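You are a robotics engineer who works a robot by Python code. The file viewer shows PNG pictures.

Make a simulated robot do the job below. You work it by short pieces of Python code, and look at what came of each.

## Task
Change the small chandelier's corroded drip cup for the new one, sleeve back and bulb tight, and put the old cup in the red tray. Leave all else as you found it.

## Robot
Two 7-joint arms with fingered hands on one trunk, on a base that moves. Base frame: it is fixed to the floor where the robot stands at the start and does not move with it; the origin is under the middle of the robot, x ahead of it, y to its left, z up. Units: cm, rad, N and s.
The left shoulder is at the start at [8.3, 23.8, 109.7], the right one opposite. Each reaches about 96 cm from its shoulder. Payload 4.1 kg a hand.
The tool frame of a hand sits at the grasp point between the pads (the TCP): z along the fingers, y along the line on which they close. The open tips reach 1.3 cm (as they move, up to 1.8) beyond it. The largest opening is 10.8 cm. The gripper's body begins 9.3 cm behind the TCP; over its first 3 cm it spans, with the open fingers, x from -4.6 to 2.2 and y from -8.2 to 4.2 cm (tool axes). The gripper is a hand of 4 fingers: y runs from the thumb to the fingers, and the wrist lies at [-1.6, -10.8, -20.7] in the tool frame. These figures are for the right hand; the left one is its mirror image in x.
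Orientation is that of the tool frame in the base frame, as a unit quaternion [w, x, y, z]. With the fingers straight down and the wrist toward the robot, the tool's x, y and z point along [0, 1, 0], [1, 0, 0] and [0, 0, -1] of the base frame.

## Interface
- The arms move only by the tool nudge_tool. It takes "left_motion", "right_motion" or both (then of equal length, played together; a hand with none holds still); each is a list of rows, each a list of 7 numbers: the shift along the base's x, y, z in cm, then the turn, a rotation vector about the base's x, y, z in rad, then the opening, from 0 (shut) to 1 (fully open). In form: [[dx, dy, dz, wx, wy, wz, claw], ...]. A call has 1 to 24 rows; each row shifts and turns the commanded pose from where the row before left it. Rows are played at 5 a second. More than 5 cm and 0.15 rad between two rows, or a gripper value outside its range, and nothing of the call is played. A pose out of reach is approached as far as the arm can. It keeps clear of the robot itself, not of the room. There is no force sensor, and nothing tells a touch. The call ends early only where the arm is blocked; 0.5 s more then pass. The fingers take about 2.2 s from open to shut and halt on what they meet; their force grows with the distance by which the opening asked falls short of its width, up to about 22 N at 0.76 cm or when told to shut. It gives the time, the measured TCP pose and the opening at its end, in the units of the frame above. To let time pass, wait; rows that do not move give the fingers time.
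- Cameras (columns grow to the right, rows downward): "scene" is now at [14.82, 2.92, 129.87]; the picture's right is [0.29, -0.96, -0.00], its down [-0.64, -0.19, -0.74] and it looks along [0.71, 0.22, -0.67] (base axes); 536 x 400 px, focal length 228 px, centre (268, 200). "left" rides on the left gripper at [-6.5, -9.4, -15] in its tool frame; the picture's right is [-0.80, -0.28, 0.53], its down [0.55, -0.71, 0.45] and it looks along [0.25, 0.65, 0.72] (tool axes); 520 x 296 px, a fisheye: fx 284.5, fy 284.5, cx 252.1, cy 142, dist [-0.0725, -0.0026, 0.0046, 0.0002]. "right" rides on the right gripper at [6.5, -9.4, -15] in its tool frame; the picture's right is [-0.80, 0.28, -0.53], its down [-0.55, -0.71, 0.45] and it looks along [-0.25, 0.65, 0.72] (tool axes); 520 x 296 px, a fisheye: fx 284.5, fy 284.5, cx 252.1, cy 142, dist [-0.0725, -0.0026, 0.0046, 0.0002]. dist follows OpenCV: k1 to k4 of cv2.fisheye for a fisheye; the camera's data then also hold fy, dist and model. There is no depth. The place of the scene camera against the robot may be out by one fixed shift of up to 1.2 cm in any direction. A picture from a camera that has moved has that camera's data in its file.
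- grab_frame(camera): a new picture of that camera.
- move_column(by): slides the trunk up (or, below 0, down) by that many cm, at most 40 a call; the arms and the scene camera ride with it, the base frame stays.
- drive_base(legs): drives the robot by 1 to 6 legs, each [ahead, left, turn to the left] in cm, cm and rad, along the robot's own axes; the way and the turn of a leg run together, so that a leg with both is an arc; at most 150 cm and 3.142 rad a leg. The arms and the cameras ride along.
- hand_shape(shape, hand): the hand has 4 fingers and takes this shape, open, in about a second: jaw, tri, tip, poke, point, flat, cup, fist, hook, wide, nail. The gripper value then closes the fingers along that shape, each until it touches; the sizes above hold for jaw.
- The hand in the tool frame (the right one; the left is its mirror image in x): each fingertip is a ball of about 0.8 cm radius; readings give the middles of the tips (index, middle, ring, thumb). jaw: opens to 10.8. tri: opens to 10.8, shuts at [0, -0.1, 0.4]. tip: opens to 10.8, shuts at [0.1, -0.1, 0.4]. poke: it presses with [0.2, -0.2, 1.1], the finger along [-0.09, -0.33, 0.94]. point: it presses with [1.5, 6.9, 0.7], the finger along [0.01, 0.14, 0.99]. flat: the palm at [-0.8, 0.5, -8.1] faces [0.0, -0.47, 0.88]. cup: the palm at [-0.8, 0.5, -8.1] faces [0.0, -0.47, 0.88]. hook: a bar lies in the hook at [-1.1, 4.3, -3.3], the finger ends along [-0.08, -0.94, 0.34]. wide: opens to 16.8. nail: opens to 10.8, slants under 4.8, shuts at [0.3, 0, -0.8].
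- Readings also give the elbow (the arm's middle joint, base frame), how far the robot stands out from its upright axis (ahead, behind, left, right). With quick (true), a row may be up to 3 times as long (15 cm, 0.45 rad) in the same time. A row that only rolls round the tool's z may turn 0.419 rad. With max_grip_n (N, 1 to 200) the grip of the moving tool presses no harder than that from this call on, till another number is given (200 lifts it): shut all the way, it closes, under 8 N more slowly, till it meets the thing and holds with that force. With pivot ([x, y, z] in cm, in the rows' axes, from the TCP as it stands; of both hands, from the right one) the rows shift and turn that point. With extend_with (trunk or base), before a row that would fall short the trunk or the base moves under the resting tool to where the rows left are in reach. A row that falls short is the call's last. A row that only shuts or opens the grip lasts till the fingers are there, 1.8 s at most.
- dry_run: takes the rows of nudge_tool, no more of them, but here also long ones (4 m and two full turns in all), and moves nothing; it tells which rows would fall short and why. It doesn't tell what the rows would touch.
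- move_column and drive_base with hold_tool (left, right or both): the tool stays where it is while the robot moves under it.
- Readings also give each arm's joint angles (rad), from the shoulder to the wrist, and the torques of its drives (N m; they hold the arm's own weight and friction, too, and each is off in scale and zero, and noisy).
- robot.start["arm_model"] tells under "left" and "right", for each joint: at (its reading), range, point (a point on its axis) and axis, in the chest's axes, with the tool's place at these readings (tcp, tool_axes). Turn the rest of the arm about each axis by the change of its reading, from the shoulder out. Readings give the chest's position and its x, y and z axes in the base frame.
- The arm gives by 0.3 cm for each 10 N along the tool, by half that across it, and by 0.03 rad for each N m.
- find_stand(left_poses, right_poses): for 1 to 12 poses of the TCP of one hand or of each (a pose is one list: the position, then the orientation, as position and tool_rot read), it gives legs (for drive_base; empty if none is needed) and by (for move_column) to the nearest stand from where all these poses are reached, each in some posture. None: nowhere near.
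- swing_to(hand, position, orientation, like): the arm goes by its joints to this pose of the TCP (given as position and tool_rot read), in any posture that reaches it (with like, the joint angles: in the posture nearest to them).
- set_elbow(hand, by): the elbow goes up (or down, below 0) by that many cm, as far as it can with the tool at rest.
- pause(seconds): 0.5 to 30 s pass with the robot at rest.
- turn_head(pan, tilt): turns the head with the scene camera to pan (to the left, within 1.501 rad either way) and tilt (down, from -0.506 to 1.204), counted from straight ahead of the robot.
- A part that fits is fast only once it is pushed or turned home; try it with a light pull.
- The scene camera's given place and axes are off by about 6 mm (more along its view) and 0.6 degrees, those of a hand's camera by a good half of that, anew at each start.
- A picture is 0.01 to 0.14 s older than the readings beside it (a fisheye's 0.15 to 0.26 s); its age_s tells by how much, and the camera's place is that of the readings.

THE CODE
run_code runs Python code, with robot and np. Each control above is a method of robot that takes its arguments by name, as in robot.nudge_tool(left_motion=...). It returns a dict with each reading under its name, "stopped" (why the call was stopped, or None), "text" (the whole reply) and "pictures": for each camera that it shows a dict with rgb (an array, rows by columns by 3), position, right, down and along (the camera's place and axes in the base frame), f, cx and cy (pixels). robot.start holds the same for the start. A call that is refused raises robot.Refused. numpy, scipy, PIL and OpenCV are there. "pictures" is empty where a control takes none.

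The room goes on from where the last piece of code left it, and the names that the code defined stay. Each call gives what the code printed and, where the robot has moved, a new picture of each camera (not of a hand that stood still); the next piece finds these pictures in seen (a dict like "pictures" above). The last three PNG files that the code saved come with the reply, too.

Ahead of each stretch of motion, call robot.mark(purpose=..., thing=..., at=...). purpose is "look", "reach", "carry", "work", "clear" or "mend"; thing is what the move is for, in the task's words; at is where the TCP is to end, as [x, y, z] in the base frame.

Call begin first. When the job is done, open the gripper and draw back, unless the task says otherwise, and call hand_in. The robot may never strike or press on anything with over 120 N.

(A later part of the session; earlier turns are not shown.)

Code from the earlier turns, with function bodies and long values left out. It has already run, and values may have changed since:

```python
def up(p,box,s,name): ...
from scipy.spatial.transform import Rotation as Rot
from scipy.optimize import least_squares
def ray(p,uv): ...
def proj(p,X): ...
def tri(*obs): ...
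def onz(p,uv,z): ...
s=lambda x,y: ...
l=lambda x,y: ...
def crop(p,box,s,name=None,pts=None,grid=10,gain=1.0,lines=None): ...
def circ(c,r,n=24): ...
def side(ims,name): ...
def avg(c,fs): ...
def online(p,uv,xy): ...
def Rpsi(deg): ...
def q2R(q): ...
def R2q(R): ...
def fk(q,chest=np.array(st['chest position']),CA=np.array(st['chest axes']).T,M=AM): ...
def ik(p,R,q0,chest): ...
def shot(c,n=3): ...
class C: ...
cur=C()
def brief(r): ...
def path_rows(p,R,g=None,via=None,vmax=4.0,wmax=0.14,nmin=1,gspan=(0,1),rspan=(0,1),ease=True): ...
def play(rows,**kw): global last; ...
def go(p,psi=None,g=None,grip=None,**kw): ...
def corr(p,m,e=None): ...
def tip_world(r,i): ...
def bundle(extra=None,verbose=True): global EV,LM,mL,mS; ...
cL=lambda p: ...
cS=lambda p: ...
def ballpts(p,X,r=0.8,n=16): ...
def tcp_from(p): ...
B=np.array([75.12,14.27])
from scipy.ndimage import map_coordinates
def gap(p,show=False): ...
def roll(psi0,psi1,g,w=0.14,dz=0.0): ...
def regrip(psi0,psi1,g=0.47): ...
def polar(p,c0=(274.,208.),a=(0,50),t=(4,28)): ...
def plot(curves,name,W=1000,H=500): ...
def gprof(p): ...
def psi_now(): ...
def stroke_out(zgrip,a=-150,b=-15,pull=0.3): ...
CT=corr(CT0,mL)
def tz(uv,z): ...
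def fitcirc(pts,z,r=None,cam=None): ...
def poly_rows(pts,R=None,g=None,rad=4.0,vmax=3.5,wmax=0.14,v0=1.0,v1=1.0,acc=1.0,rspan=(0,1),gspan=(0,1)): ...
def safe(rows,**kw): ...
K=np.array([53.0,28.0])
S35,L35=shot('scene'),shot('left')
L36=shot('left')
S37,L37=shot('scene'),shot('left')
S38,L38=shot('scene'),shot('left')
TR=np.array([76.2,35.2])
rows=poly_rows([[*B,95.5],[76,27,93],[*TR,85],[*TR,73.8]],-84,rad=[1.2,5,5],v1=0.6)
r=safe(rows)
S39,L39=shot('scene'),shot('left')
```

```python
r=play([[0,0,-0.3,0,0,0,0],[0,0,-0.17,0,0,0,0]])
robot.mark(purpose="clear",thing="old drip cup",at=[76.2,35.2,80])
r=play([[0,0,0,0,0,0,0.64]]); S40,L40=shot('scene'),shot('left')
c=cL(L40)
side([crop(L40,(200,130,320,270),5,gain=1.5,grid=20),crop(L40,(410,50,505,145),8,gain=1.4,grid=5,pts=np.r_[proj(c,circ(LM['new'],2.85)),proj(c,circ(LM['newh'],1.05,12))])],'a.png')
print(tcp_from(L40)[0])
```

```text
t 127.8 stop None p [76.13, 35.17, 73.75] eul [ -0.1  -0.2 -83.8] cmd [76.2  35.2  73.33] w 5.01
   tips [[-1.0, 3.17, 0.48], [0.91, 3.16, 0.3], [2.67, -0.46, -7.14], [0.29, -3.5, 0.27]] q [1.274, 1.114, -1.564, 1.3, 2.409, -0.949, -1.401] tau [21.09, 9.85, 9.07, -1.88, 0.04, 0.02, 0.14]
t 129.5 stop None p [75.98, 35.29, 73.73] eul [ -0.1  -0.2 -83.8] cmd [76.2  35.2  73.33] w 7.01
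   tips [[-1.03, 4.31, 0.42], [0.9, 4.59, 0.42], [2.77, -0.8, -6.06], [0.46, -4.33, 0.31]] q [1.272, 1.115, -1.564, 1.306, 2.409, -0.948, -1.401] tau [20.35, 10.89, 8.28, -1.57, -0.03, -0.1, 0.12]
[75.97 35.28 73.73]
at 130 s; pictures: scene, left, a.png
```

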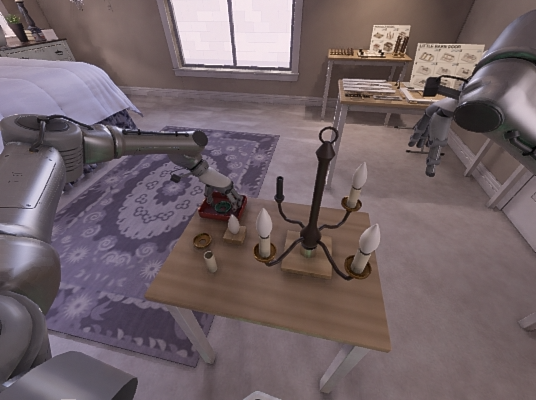

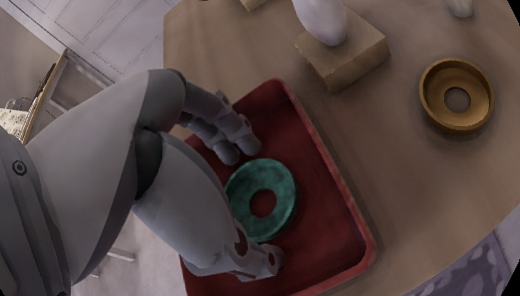

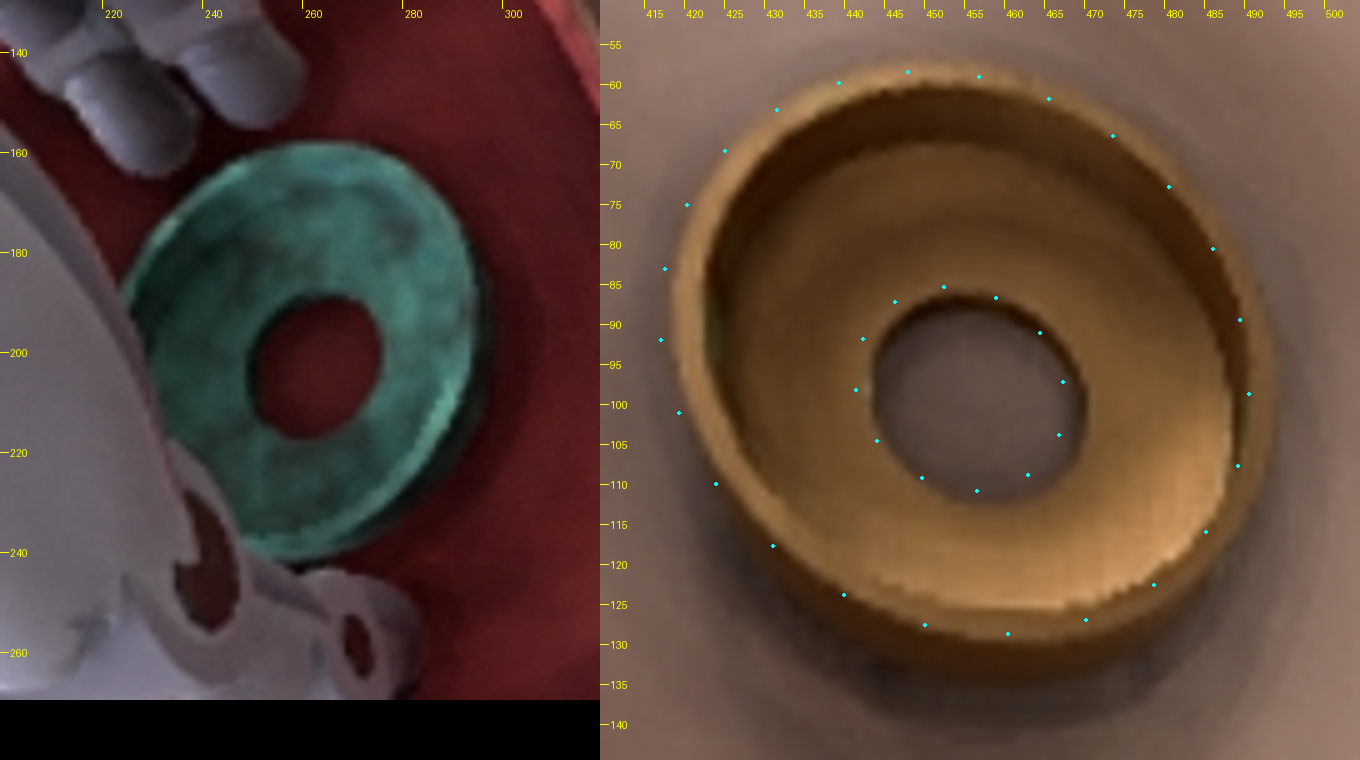

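```python
N=np.array([60.72,35.45])
robot.mark(purpose="reach",thing="new drip cup",at=[60.7,35.45,73.4])
rows=poly_rows([[*TR,81],[68,37.5,83],[*N,81.5],[*N,73.2]],-108,0.74,rad=3.5,rspan=(.2,.75),gspan=(.15,.6),v1=0.5)
r=safe(rows); S41,L41=shot('scene'),shot('left')
crop(L41,(190,110,320,270),7,'a.png',gain=1.5,grid=5,pts=np.r_[proj(CT,circ([0.08,-.1,0.1],2.85,24))])
crop(S41,(170,205,245,280),12,'b.png',gain=1.4,grid=5)
print(tcp_from(L41)[0])
```

```text
t 132.4 stop None p [60.67, 35.42, 73.46] eul [   0.    -0.1 -107.9] cmd [60.72 35.45 73.2 ] w 7.78
   tips [[-1.02, 4.74, 0.36], [0.9, 4.65, 0.41], [2.77, -0.8, -6.06], [0.51, -4.63, 0.34]] q [1.241, 1.363, -1.62, 1.798, 2.325, -0.967, -1.611] tau [17.71, 10.4, 8.69, -0.62, 0.13, -0.11, 0.18]
[60.62 35.47 73.55]
at 132 s; pictures: scene, left, a.png, b.png
```

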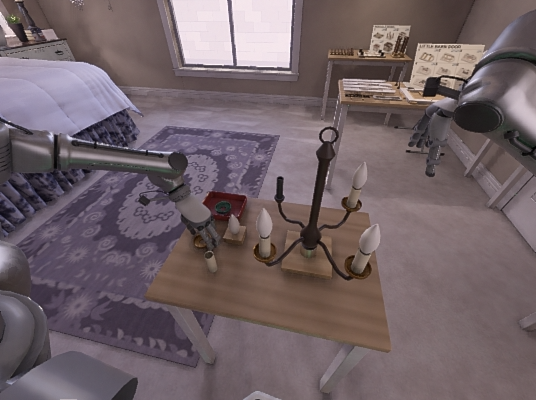

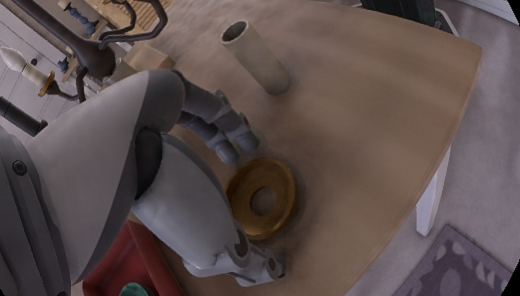

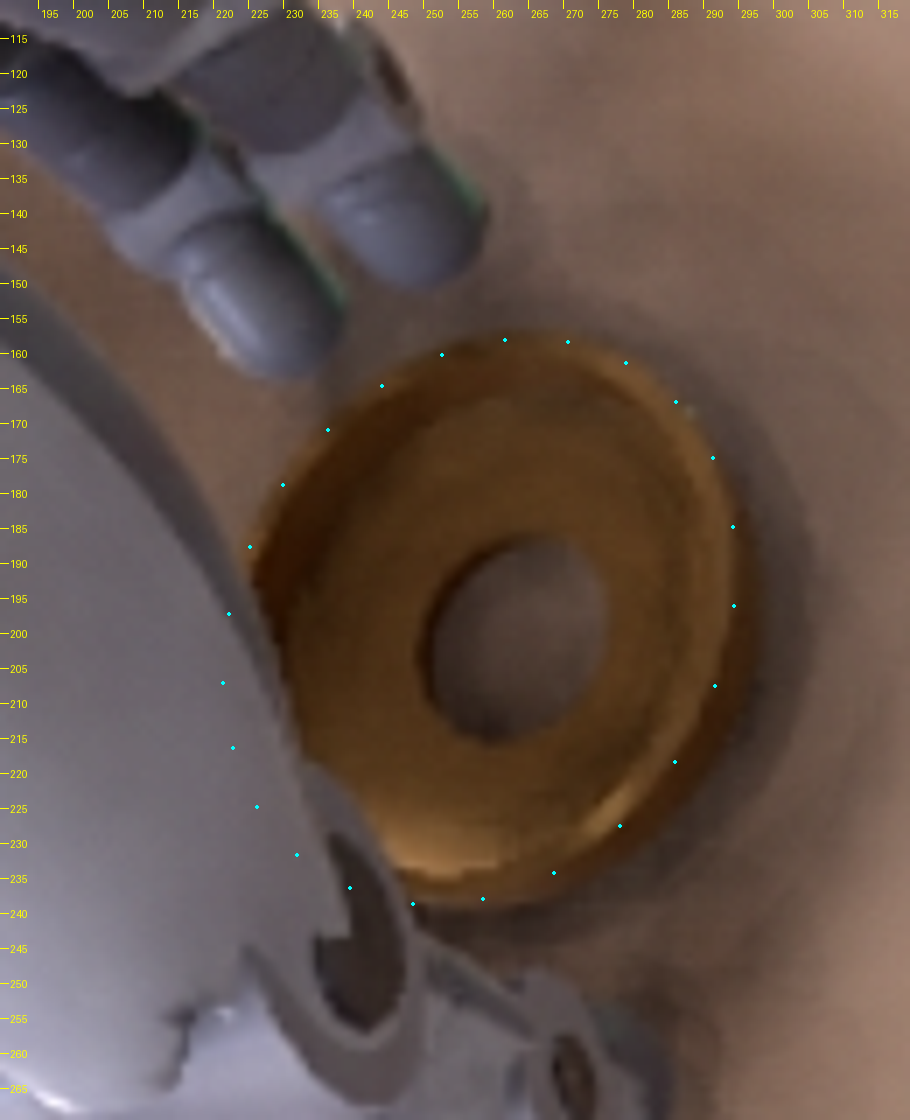

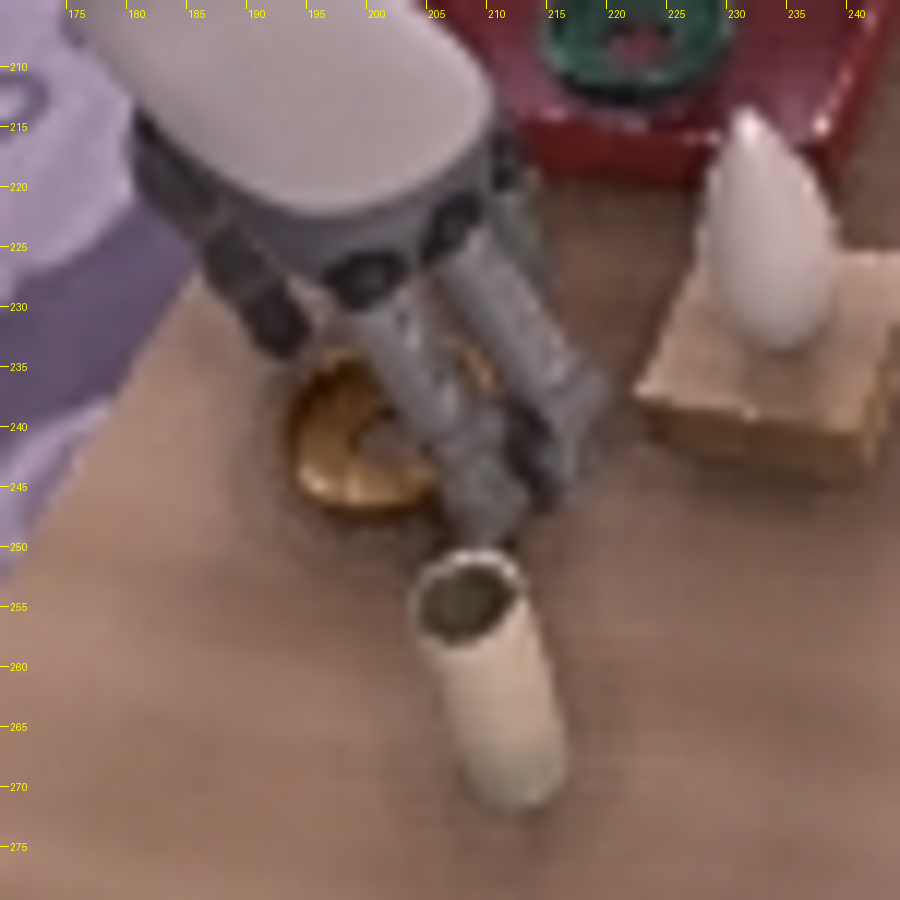

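```python
r=play([[0,0,0,0,0,0,0.6],[0,0,0,0,0,0,0]],max_grip_n=8); L42=shot('left')
crop(L42,(210,140,330,260),6,'b.png',gain=1.7,grid=10)
assert 4.6<r['left_gripper_width']<5.6
robot.mark(purpose="carry",thing="new drip cup onto the socket",at=[75.12,14.27,85.8])
rows=poly_rows([[*N,87],[69,24,95.5],[*B,96.3],[*B,93.6]],-90,rad=[4,5,1.5],rspan=(.25,.85),v0=0.7,v1=0.6)
print((cur.p+np.cumsum(rows[:,:3],0)).round(1))
r=safe(rows); S43,L43=shot('scene'),shot('left')
side([crop(x,(215,145,330,255),6,gain=1.6,grid=10) for x in (L38,L43)],'a.png')
side([crop(x,(255,145,305,205),13,gain=1.4,grid=5) for x in (S38,S43)],'c.png')
print(tcp_from(L43)[0])
```

```text
t 134.1 stop None p [60.67, 35.4, 73.49] eul [   0.1   -0.1 -107.9] cmd [60.72 35.45 73.2 ] w 5.2
   tips [[-1.01, 3.45, 0.39], [1.0, 3.25, 0.35], [2.61, -0.86, -6.1], [0.3, -3.57, 0.23]] q [1.243, 1.363, -1.62, 1.799, 2.323, -0.965, -1.611] tau [17.61, 10.52, 9.04, -0.6, 0.22, -0.25, 0.18]
[[60.7 35.4 73.9]
 [60.7 35.4 75.5]
 [60.7 35.4 78.1]
 [60.7 35.4 81.4]
 [60.8 35.3 84.8]
 [61.7 34.  87.7]
 [63.3 31.8 89.7]
 [65.  29.5 91.4]
 [66.7 27.2 93.1]
 [68.4 24.7 94.6]
 [70.2 22.  95.5]
 [72.  19.2 95.9]
 [73.8 16.4 96.1]
 [75.  14.4 95.7]
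 [75.1 14.3 94.2]
 [75.1 14.3 93.6]]
t 138.6 stop None p [74.92, 14.31, 93.7] eul [  0.1   0.1 -89.8] cmd [75.12 14.27 93.6 ] w 5.08
   tips [[-0.89, 3.34, 0.41], [0.99, 3.17, 0.43], [2.76, -0.37, -7.06], [0.3, -3.39, 0.29]] q [1.674, 1.051, -1.546, 1.66, 2.309, -0.939, -0.852] tau [22.24, 6.86, 10.58, -2.57, -0.09, 0.35, 0.17]
[75.02 14.3  93.89]
at 139 s; pictures: scene, left, b.png, a.png, c.png
```

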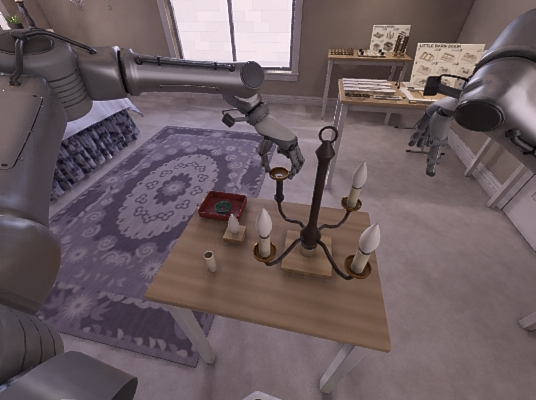

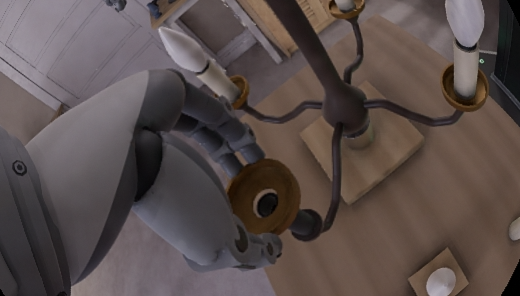

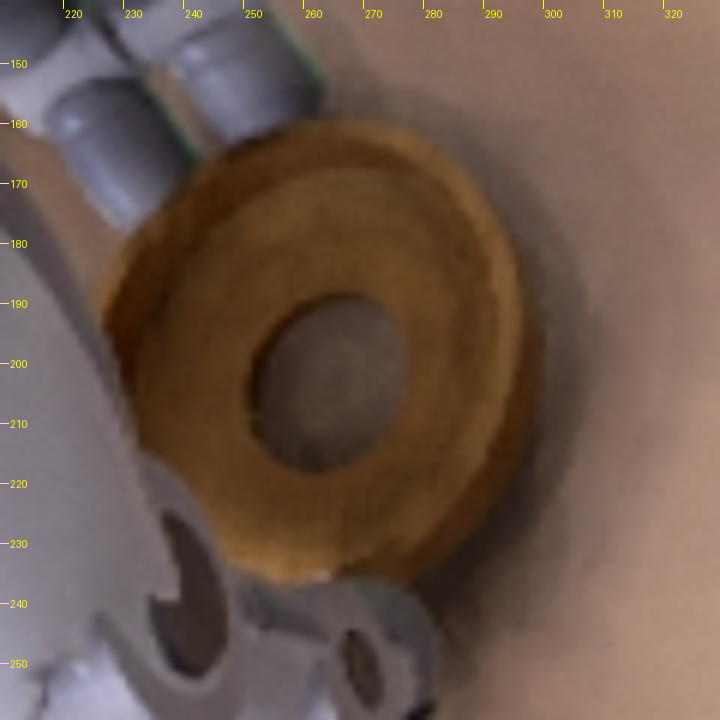

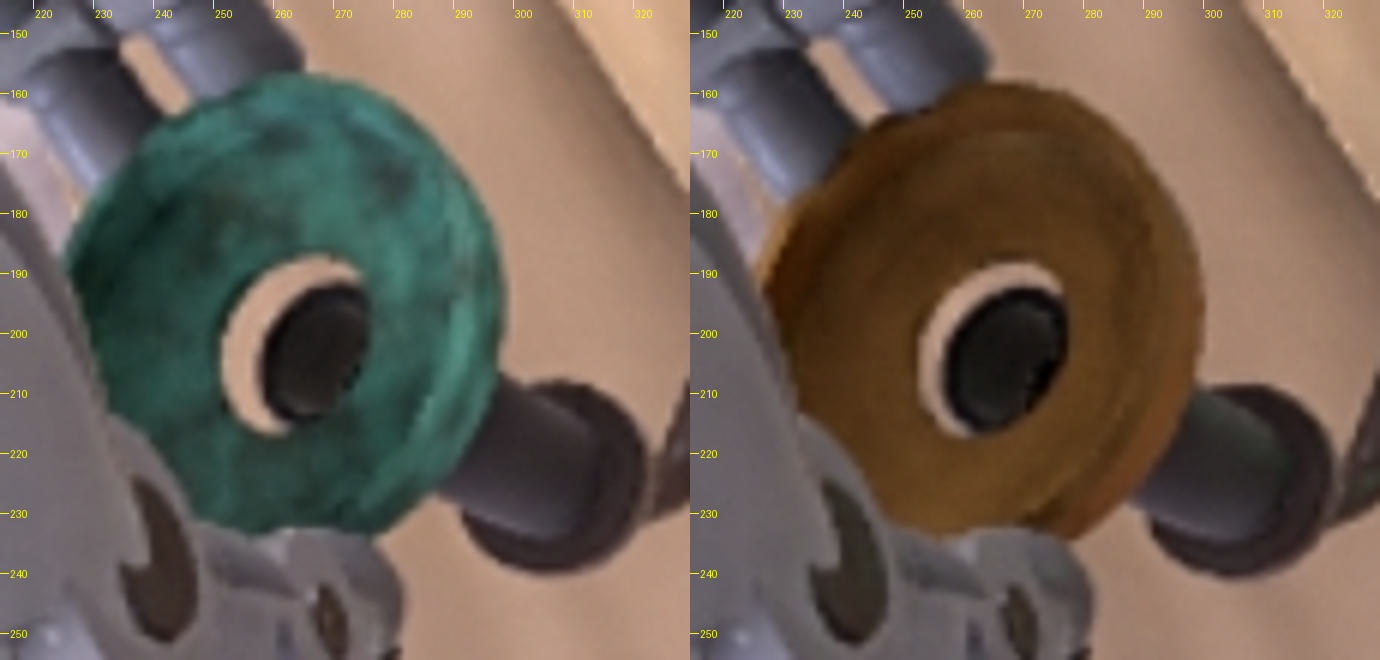

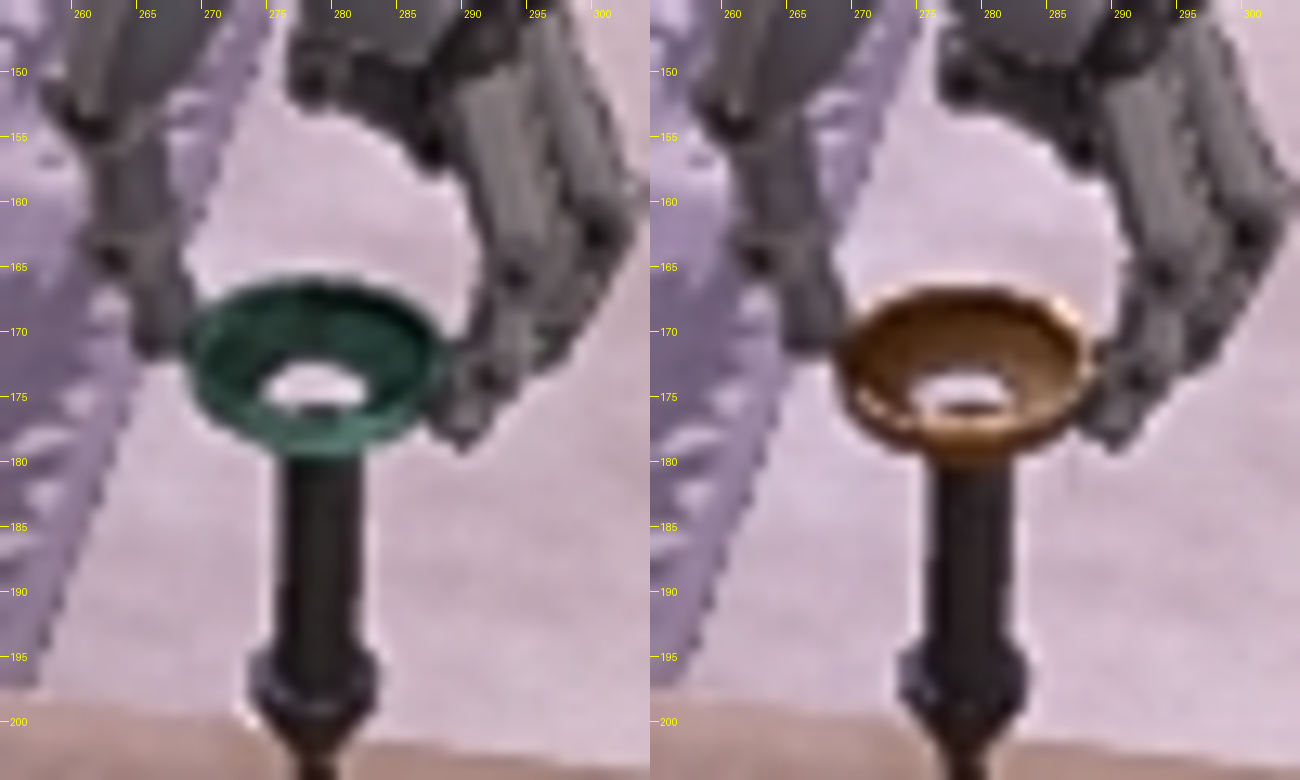

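```python
def edge_fit(p,c0,r0,z,angs,sign,fixr=None,span=0.25,cam=None,chan=None):
    cam=cam or CT; g=p['rgb'].astype(float).mean(2) if chan is None else chan(p['rgb'].astype(float)); c=np.array(c0,float); r=r0
    for it in range(3):
        Q=[]
        for a in np.radians(angs):
            rr=r+np.linspace(-span,span,51); X=np.c_[c[0]+rr*np.cos(a),c[1]+rr*np.sin(a),np.full(51,z)]
            uv=proj(cam,X); pr=map_coordinates(g,[uv[:,1],uv[:,0]],order=3); gr=np.gradient(pr)*sign if sign else np.abs(np.gradient(pr))
            Q.append(X[gr.argmax()])
        Q=np.array(Q)
        s_=least_squares(lambda x:np.linalg.norm(Q[:,:2]-x[:2],axis=1)-(fixr or x[2]),[*c,r],loss='soft_l1',f_scale=.02); c=s_.x[:2]; r=fixr or s_.x[2]
    return c.round(3),round(r,3),round(float(s_.fun.std()),3),proj(cam,Q)
ims=[]
for p,zc,zs in ((L38,1.0,2.15),(L43,1.1,2.05)):
    h=edge_fit(p,(0.08,-.1),1.03,zc,np.arange(-30,135,8),-1,span=.15)
    s1=edge_fit(p,(0.08,-.1),0.92,zs,np.arange(-10,120,8),1,span=.2,fixr=0.92)
    f=edge_fit(p,(0.08,-.1),1.5,zs+7.1,np.r_[np.arange(140,170,8),np.arange(240,330,8)],1,span=.25)
    print('hole',h[:3],'socket',s1[:3],'flange',f[:3])
    ims.append(crop(p,(245,180,330,245),8,gain=1.6,grid=5,pts=np.r_[h[3],s1[3],f[3]]))
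side(ims,'a.png')
```

```text
hole (array([-0.06, -0.28]), np.float64(1.081), 0.019) socket (array([0.18, 0.08]), 0.92, 0.03) flange (array([-0.07, -0.17]), np.float64(1.512), 0.034)
hole (array([-0.07, -0.35]), np.float64(1.085), 0.015) socket (array([0.24, 0.03]), 0.92, 0.019) flange (array([-0.02, -0.25]), np.float64(1.488), 0.038)
at 139 s; pictures: a.png
```

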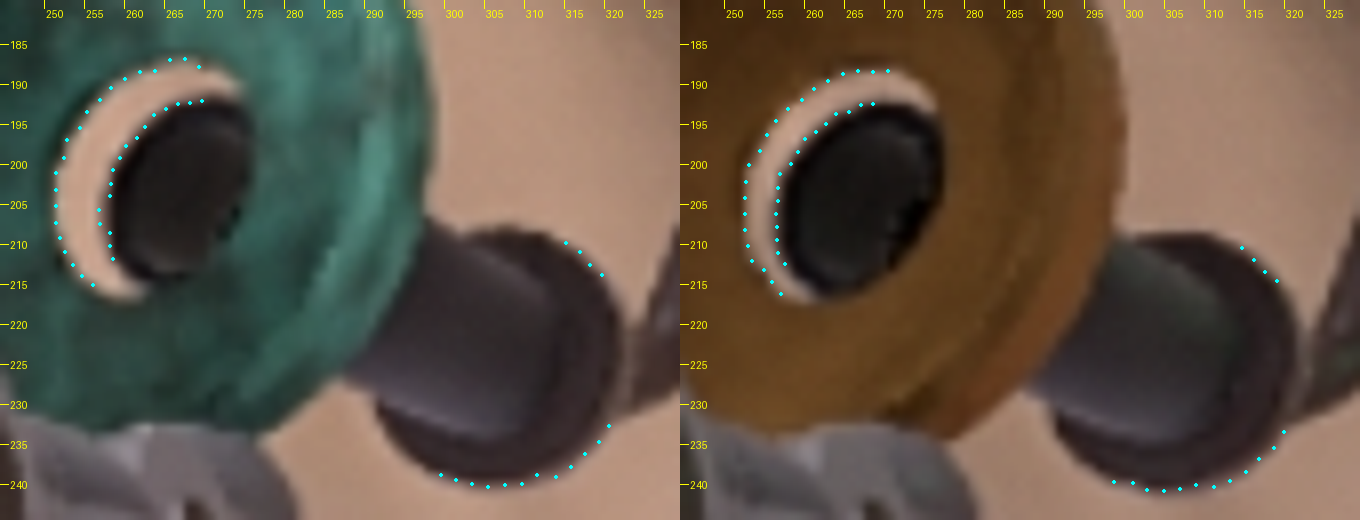

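```python
r=play([[0,0,-0.4,0,0,0,0]]*4); S44,L44=shot('scene'),shot('left')
side([crop(L44,(215,145,330,255),6,gain=1.8,grid=10),crop(S44,(255,150,305,205),12,gain=1.4,grid=5)],'a.png')
```

```text
t 139.9 stop None p [74.95, 14.38, 92.2] eul [  0.    0.  -89.8] cmd [75.12 14.27 92.  ] w 4.91
   tips [[-0.83, 3.43, 0.33], [1.01, 3.12, 0.38], [2.76, -0.37, -7.06], [0.3, -3.39, 0.29]] q [1.648, 1.044, -1.548, 1.665, 2.292, -0.918, -0.857] tau [22.83, 6.54, 10.31, -2.51, -0.29, 0.54, 0.21]
at 140 s; pictures: scene, left, a.png
```

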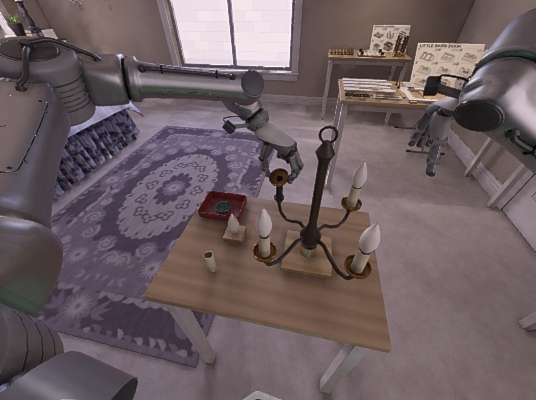

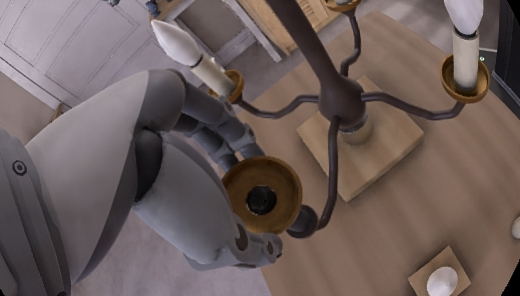

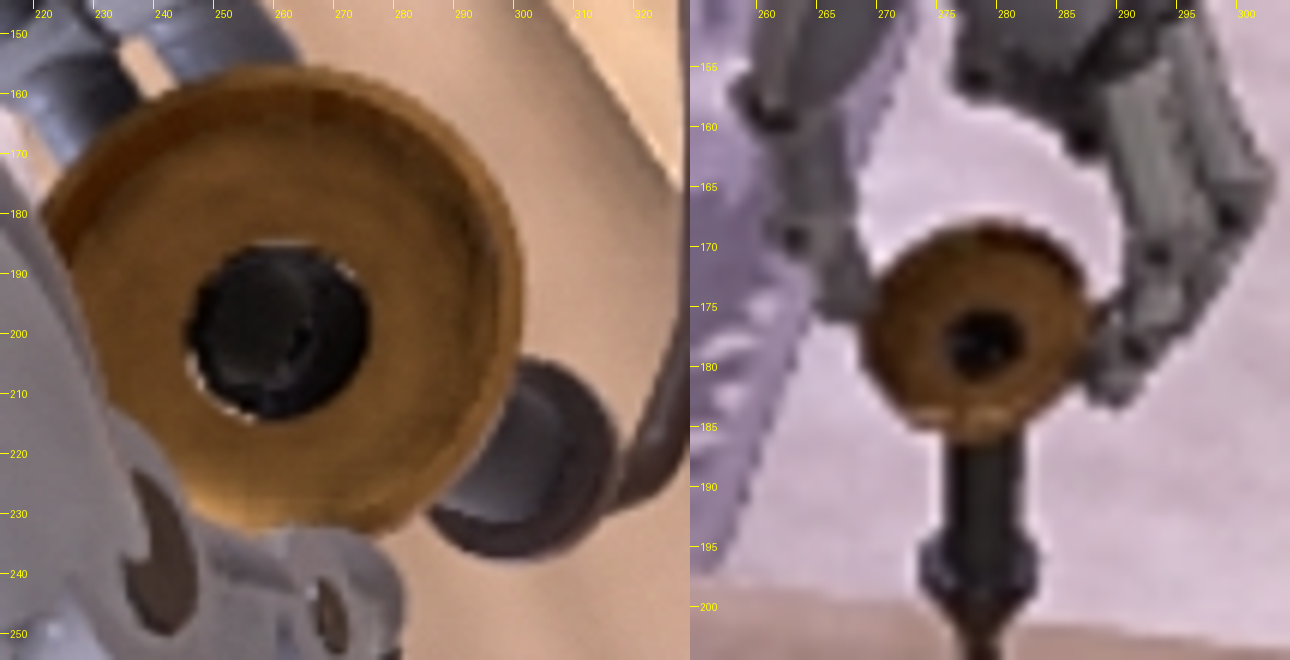

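```python
def gam(p,g=0.5):
    o=dict(p); o['rgb']=(255*(p['rgb']/255.)**g).astype(np.uint8); return o
L44=shot('left',6); S44=shot('scene',6)
def circ3(c,rv,r,h=0,angs=None):
    a=np.radians(np.arange(0,360,12) if angs is None else angs)
    return np.array(c)+Rot.from_rotvec([rv[0],rv[1],0]).apply(np.c_[r*np.cos(a),r*np.sin(a),np.full(len(a),h)])
def fit_pose(pts_list,x0,cam=CT,prior=None):
    # pts_list: (pixels, radius, height below rim)
    def f(x):
        res=[]
        for px,r_,h in pts_list:
            Q=proj(cam,circ3(x[:3],x[3:5],r_,h,np.arange(0,360,.5)))
            res+=[np.linalg.norm(Q-q,axis=1).min() for q in px]
        if prior is not None: res+=list(prior(x))
        return res
    s_=least_squares(f,x0,diff_step=1e-3,x_scale=[1,1,1,.1,.1]); return s_.x,np.std(s_.fun)
crop(gam(L44),(215,148,320,245),10,'a.png',grid=5)
crop(gam(L44,.4),(240,180,282,220),22,'b.png',grid=5)
crop(gam(S44,.6),(264,163,294,203),24,'c.png',grid=5)
```

```text
at 140 s; pictures: a.png, b.png, c.png
```

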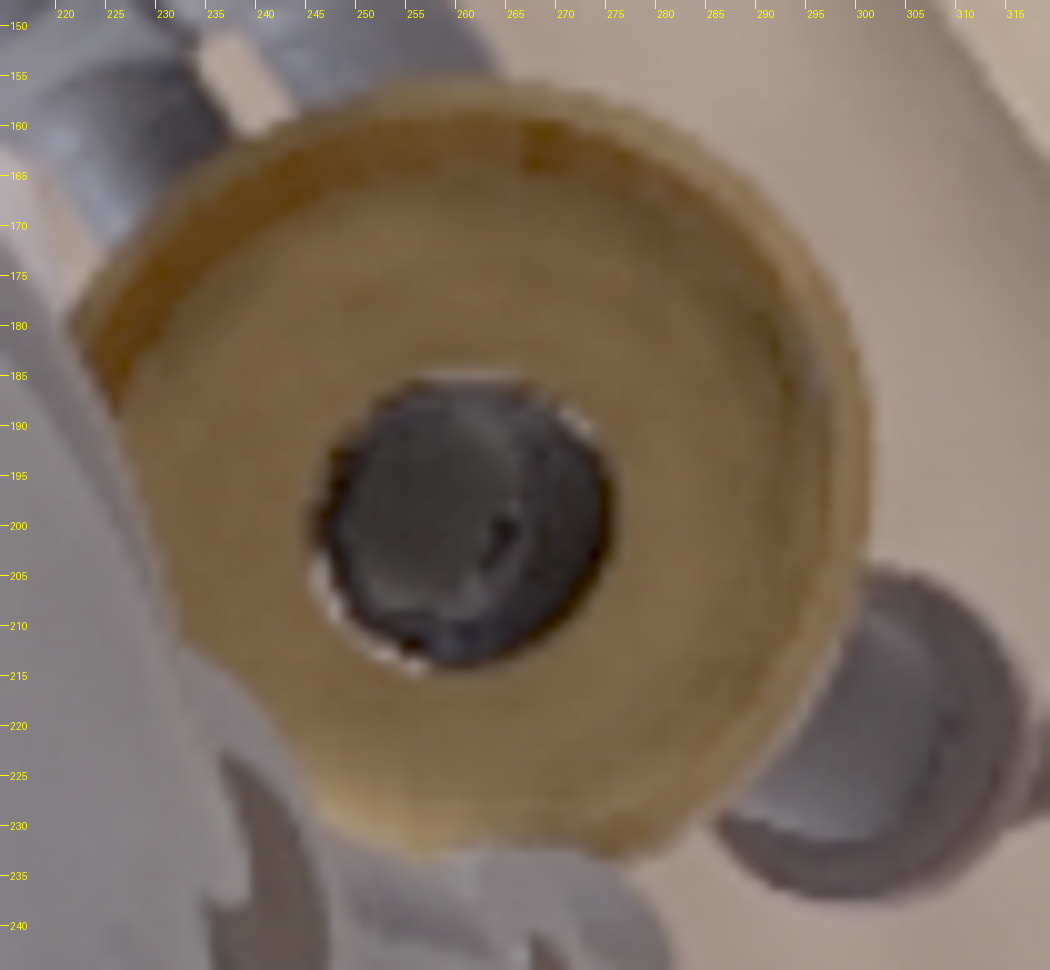

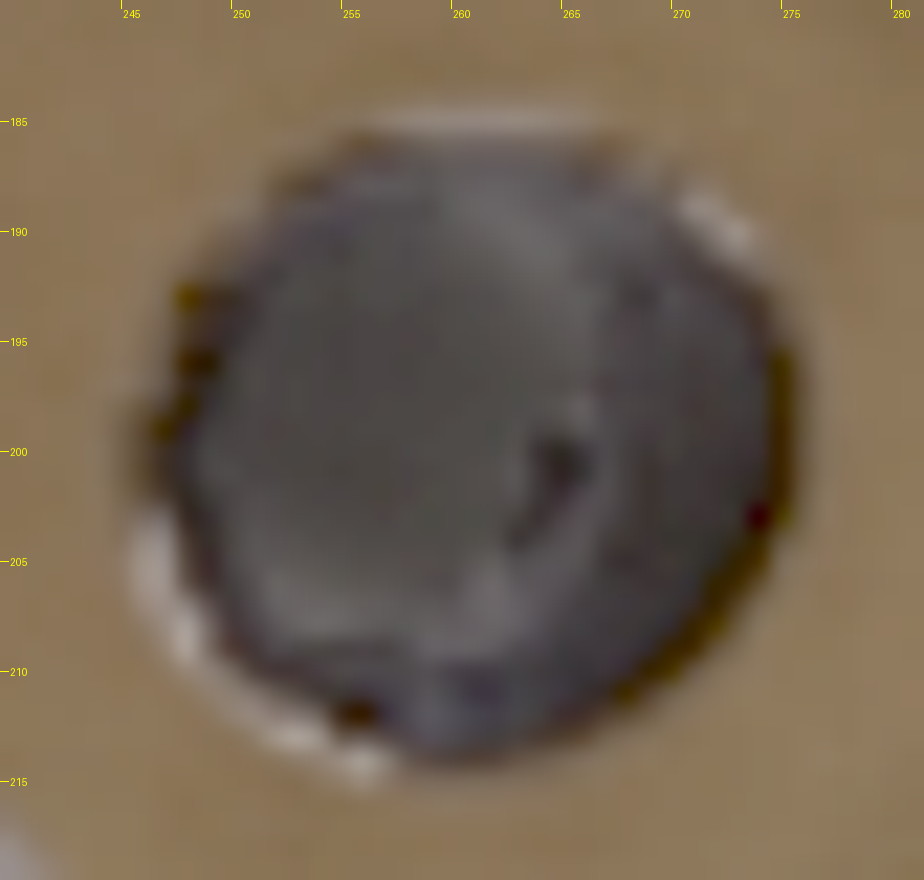

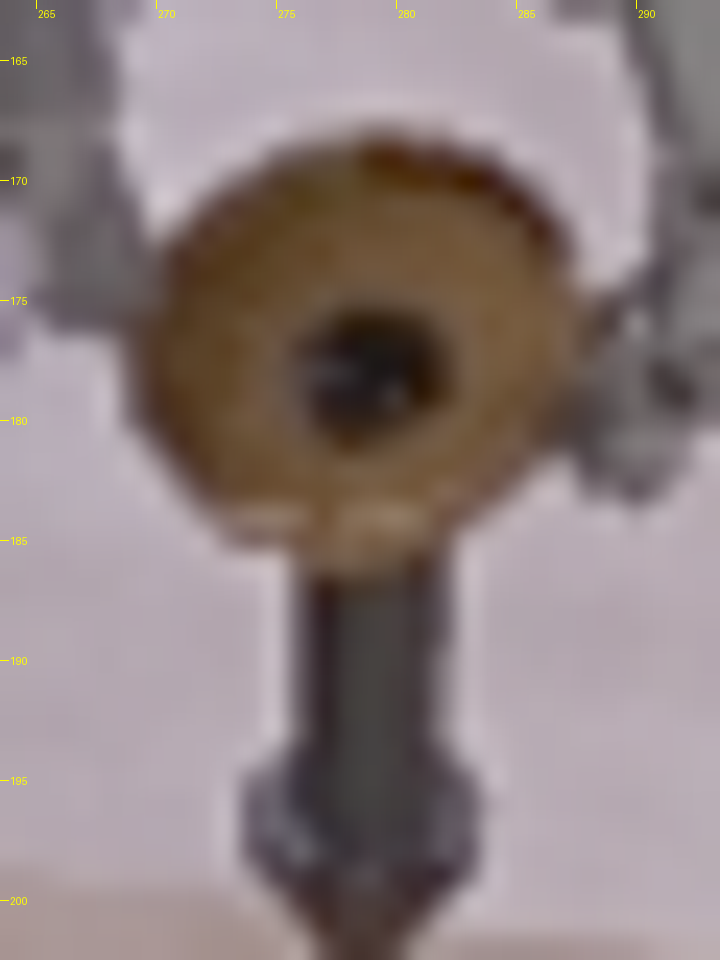

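```python
rim44=[(221.3,179.5),(228,170.2),(236,163),(246,158.2),(258,155.3),(270,156),(280,159.5),(289.5,166.5),(296.5,176),(301,187),(301.8,196),(300.5,205),(296.5,215),(290,224.5),(284,230.5)]
hole44=[(245.3,204),(245.2,199),(247,193),(251,188),(256,185),(261,184.2),(266,184.6),(271,187),(274.3,191),(275.7,197),(275.4,203),(272.5,208.5),(268,212.3),(261,214.6),(255.5,215.2),(250.5,212.6),(247,209)]
x,e=fit_pose([(rim44,2.85,0),(hole44,1.08,0.95)],np.array([0,-.2,0.1,0.01,0.4])); print(x,np.degrees(x[3:]),e)
x2,e=fit_pose([(rim44,2.85,0)],np.array([0,-.2,0.1,0.01,0.4])); print(x2,np.degrees(x2[3:]),e)
hc=circ3(x[:3],x[3:],0,1.1,[0])[0]; print('hole centre',hc)
for z in (0.3,0.5,0.7):
    print(z,fitcirc([(266.5,188.5),(268.6,193),(268.7,199),(267.3,204),(264,208.3),(259,210.3),(254,210)],z,0.95))
# flange in L44 and L43,L38
for p,z in((L44,92.2),(L43,93.8),(L38,93.92)):
  for zf in (84.5,84.2):
    f=edge_fit(p,(0.05,-.1),1.5,z-zf,np.r_[np.arange(130,330,8)],1,span=.3); print(z,zf,f[:3])
Rt=cur.R; 
def t2w(X,pz): return np.array(pz)+np.atleast_2d(X)@Rt.T
crop(gam(L44),(215,148,320,245),10,'a.png',grid=5,pts=np.r_[proj(CT,circ3(x[:3],x[3:],2.85)),proj(CT,circ3(x[:3],x[3:],1.08,.95)),f[3]*0,proj(CT,circ([0.15,-0.1,0.5],.95))])
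crop(gam(S44,.6),(264,163,294,203),24,'c.png',grid=5,pts=np.r_[proj(cS(S44),t2w(circ3(x[:3],x[3:],2.85),[75.0,14.33,92.2])),proj(cS(S44),circ([*B,91.7],.95,10))])
```

```text
[-0.22 -0.36 -0.28 -0.22  0.26] [-12.68  14.76] 0.16218046452276075
[-0.19 -0.23 -0.05 -0.25  0.28] [-14.32  15.92] 0.0945615826051471
hole centre [ 0.05 -0.12  0.76]
0.3 (array([ 0.08, -0.08,  1.  ]), np.float64(0.04496989951549018))
0.5 (array([0.16, 0.03, 1.  ]), np.float64(0.042104159541032034))
0.7 (array([0.24, 0.14, 1.  ]), np.float64(0.039286391277322925))
92.2 84.5 (array([-0.01, -0.19]), np.float64(1.504), 0.08)
92.2 84.2 (array([ 0.07, -0.07]), np.float64(1.522), 0.081)
93.8 84.5 (array([ 0.12, -0.07]), np.float64(1.555), 0.07)
93.8 84.2 (array([0.21, 0.06]), np.float64(1.571), 0.075)
93.92 84.5 (array([0.08, 0.01]), np.float64(1.551), 0.07)
93.92 84.2 (array([0.11, 0.03]), np.float64(1.542), 0.084)
at 140 s; pictures: a.png, c.png
```

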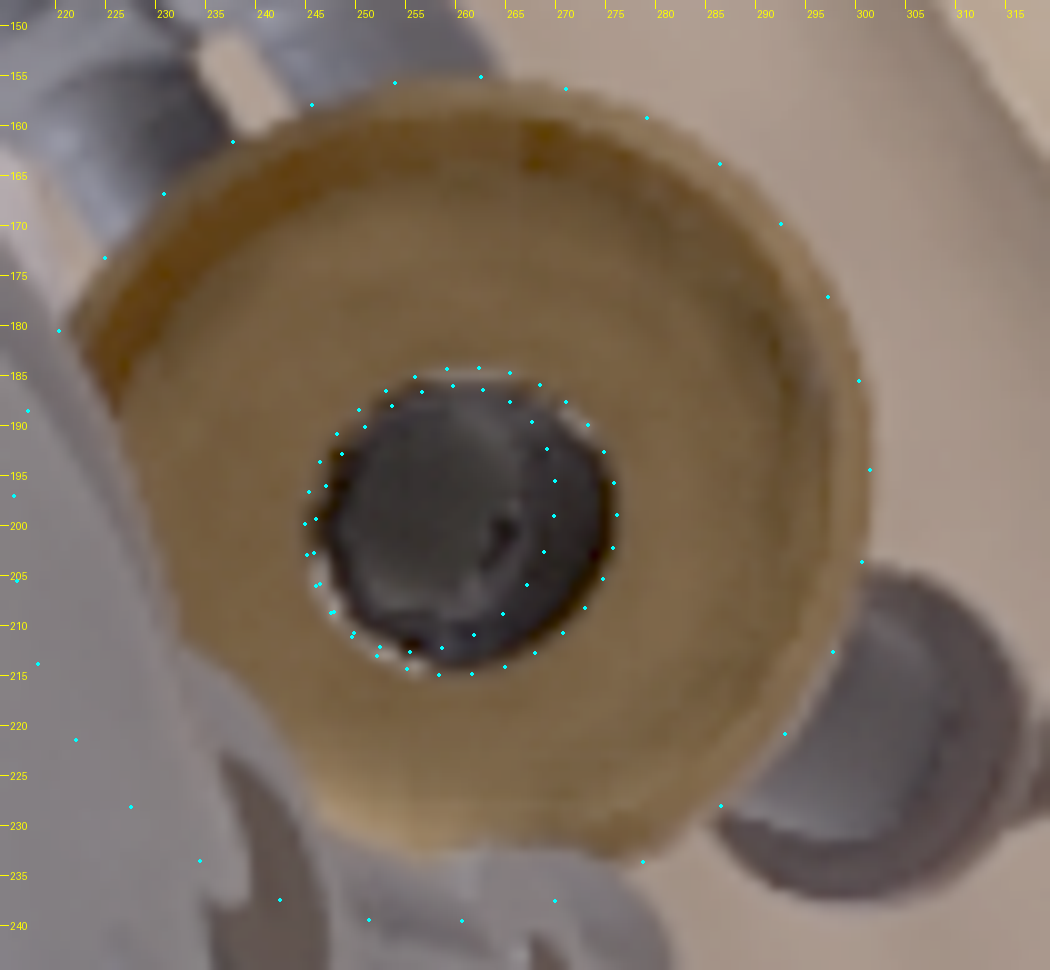

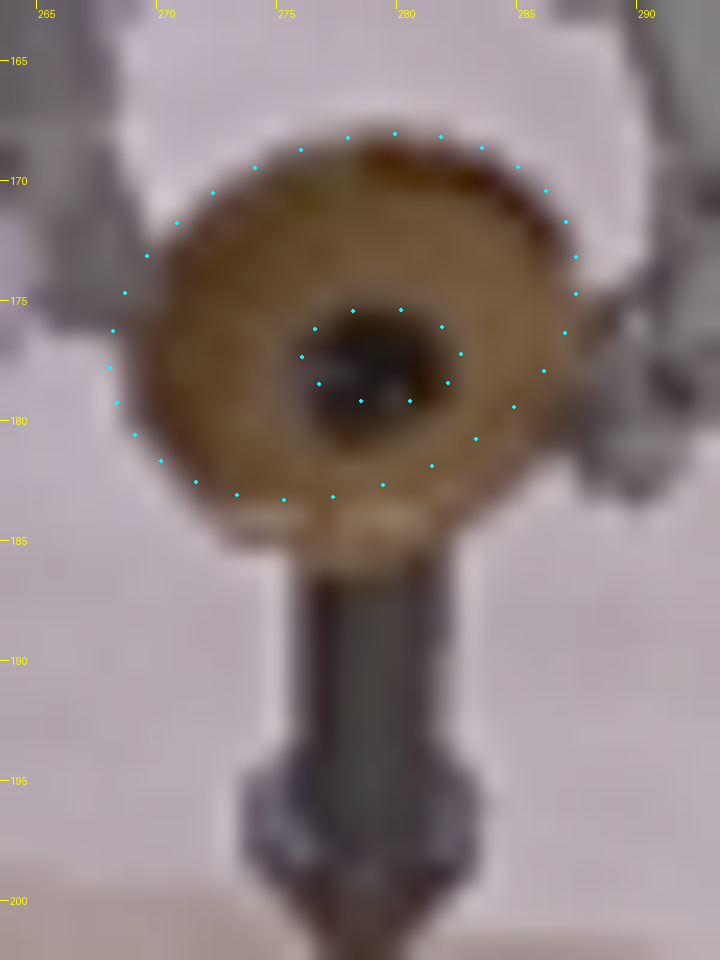

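```python
robot.mark(purpose="mend",thing="new drip cup, caught on the socket's rim",at=[75.3,14.0,92.3])
def pivot_rows(piv,rv,shift,n,g=None):
    g=cur.g if g is None else g; piv=np.array(piv,float); rv=np.array(rv,float)
    X=np.array([piv-Rot.from_rotvec(rv*k/n).apply(piv)+np.array(shift)*k/n for k in range(n+1)])
    return np.c_[np.diff(X,axis=0),np.tile(rv/n,(n,1)),np.full(n,g)]
rows=pivot_rows([0.85,-0.55,-0.55],np.radians([8.4,9.6,0]),[0.15,-0.2,0],5); print(rows.sum(0))
r=safe(rows); S45,L45=shot('scene',5),shot('left',5)
side([crop(gam(L45),(215,148,325,250),7,grid=10),crop(gam(S45,.6),(262,160,298,203),17,grid=5)],'a.png')
crop(gam(L45,.4),(240,180,282,220),20,'b.png',grid=5)
```

```text
[ 0.26 -0.3   0.21  0.15  0.17  0.    0.  ]
t 141.4 stop None p [75.07, 13.85, 92.43] eul [ -9.6   8.5 -90.6] cmd [75.38 13.97 92.21] w 4.91
   tips [[-0.89, 3.3, 0.32], [0.84, 2.99, 0.32], [2.76, -0.37, -7.06], [0.3, -3.39, 0.29]] q [1.696, 0.908, -1.585, 1.48, 2.33, -1.143, -0.789] tau [25.36, 6.85, 10.74, -2.41, -0.18, 0.66, 0.19]
at 141 s; pictures: scene, left, a.png, b.png
```

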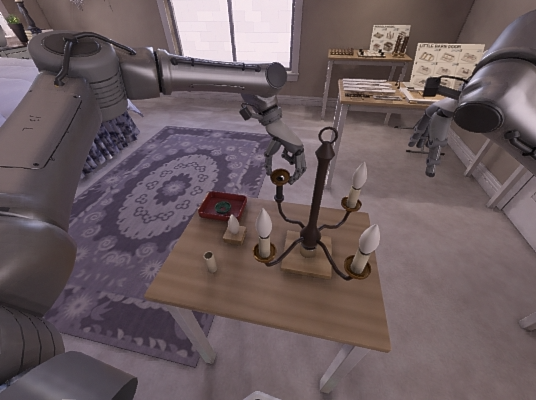

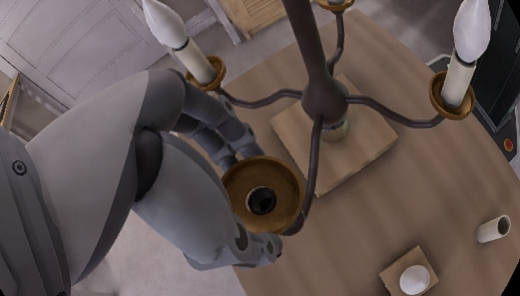

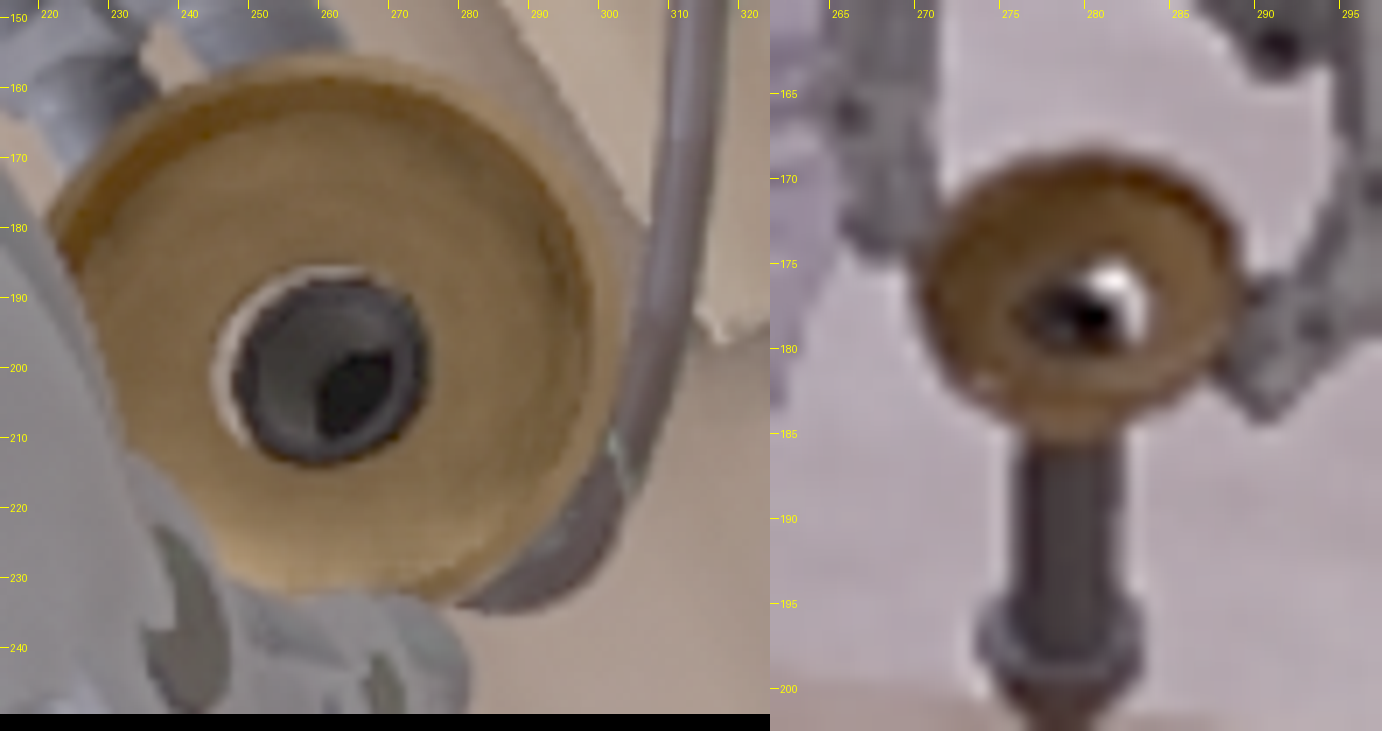

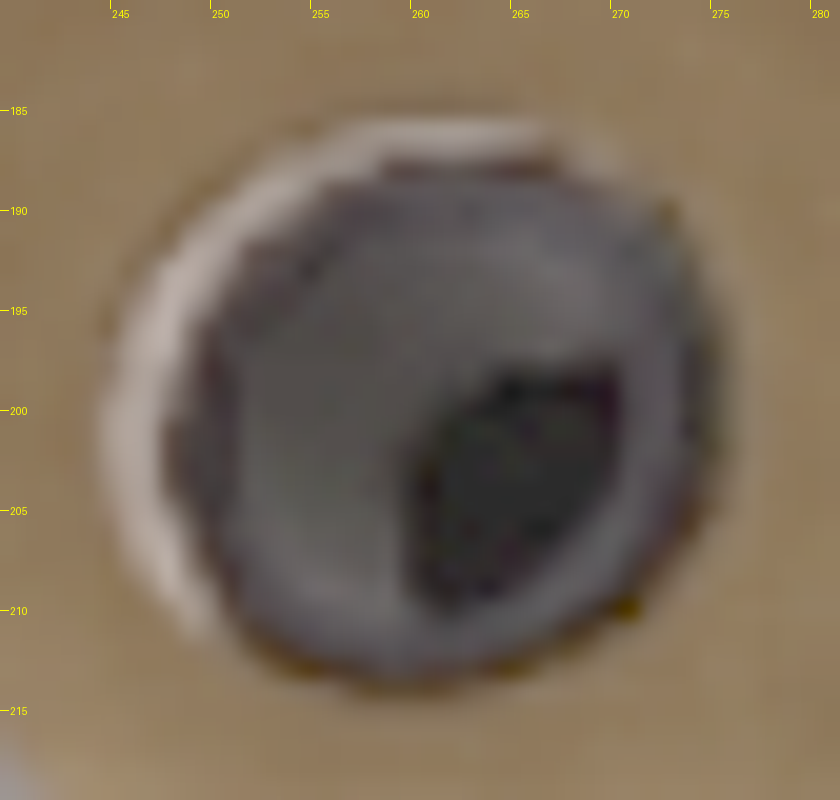

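```python
hc_w=cur.R@np.array([0.05,-0.12,0.9])
rows=pivot_rows(hc_w,np.radians([1.5,3.5,0]),[-0.02,0.07,-1.2],4)
r=safe(rows); S46,L46=shot('scene',5),shot('left',5)
side([crop(gam(L46),(215,148,325,250),7,grid=10),crop(gam(S46,.6),(262,160,298,203),17,grid=5)],'a.png')
```

```text
t 142.6 stop None p [75.22, 14.0, 91.21] eul [-13.2   9.8 -91.3] cmd [75.41 14.02 90.99] w 4.95
   tips [[-1.01, 3.38, 0.45], [0.84, 2.99, 0.32], [2.76, -0.37, -7.06], [0.3, -3.39, 0.29]] q [1.674, 0.86, -1.58, 1.403, 2.346, -1.213, -0.794] tau [24.56, 7.41, 10.04, -3.03, -0.13, 0.38, 0.16]
at 143 s; pictures: scene, left, a.png
```

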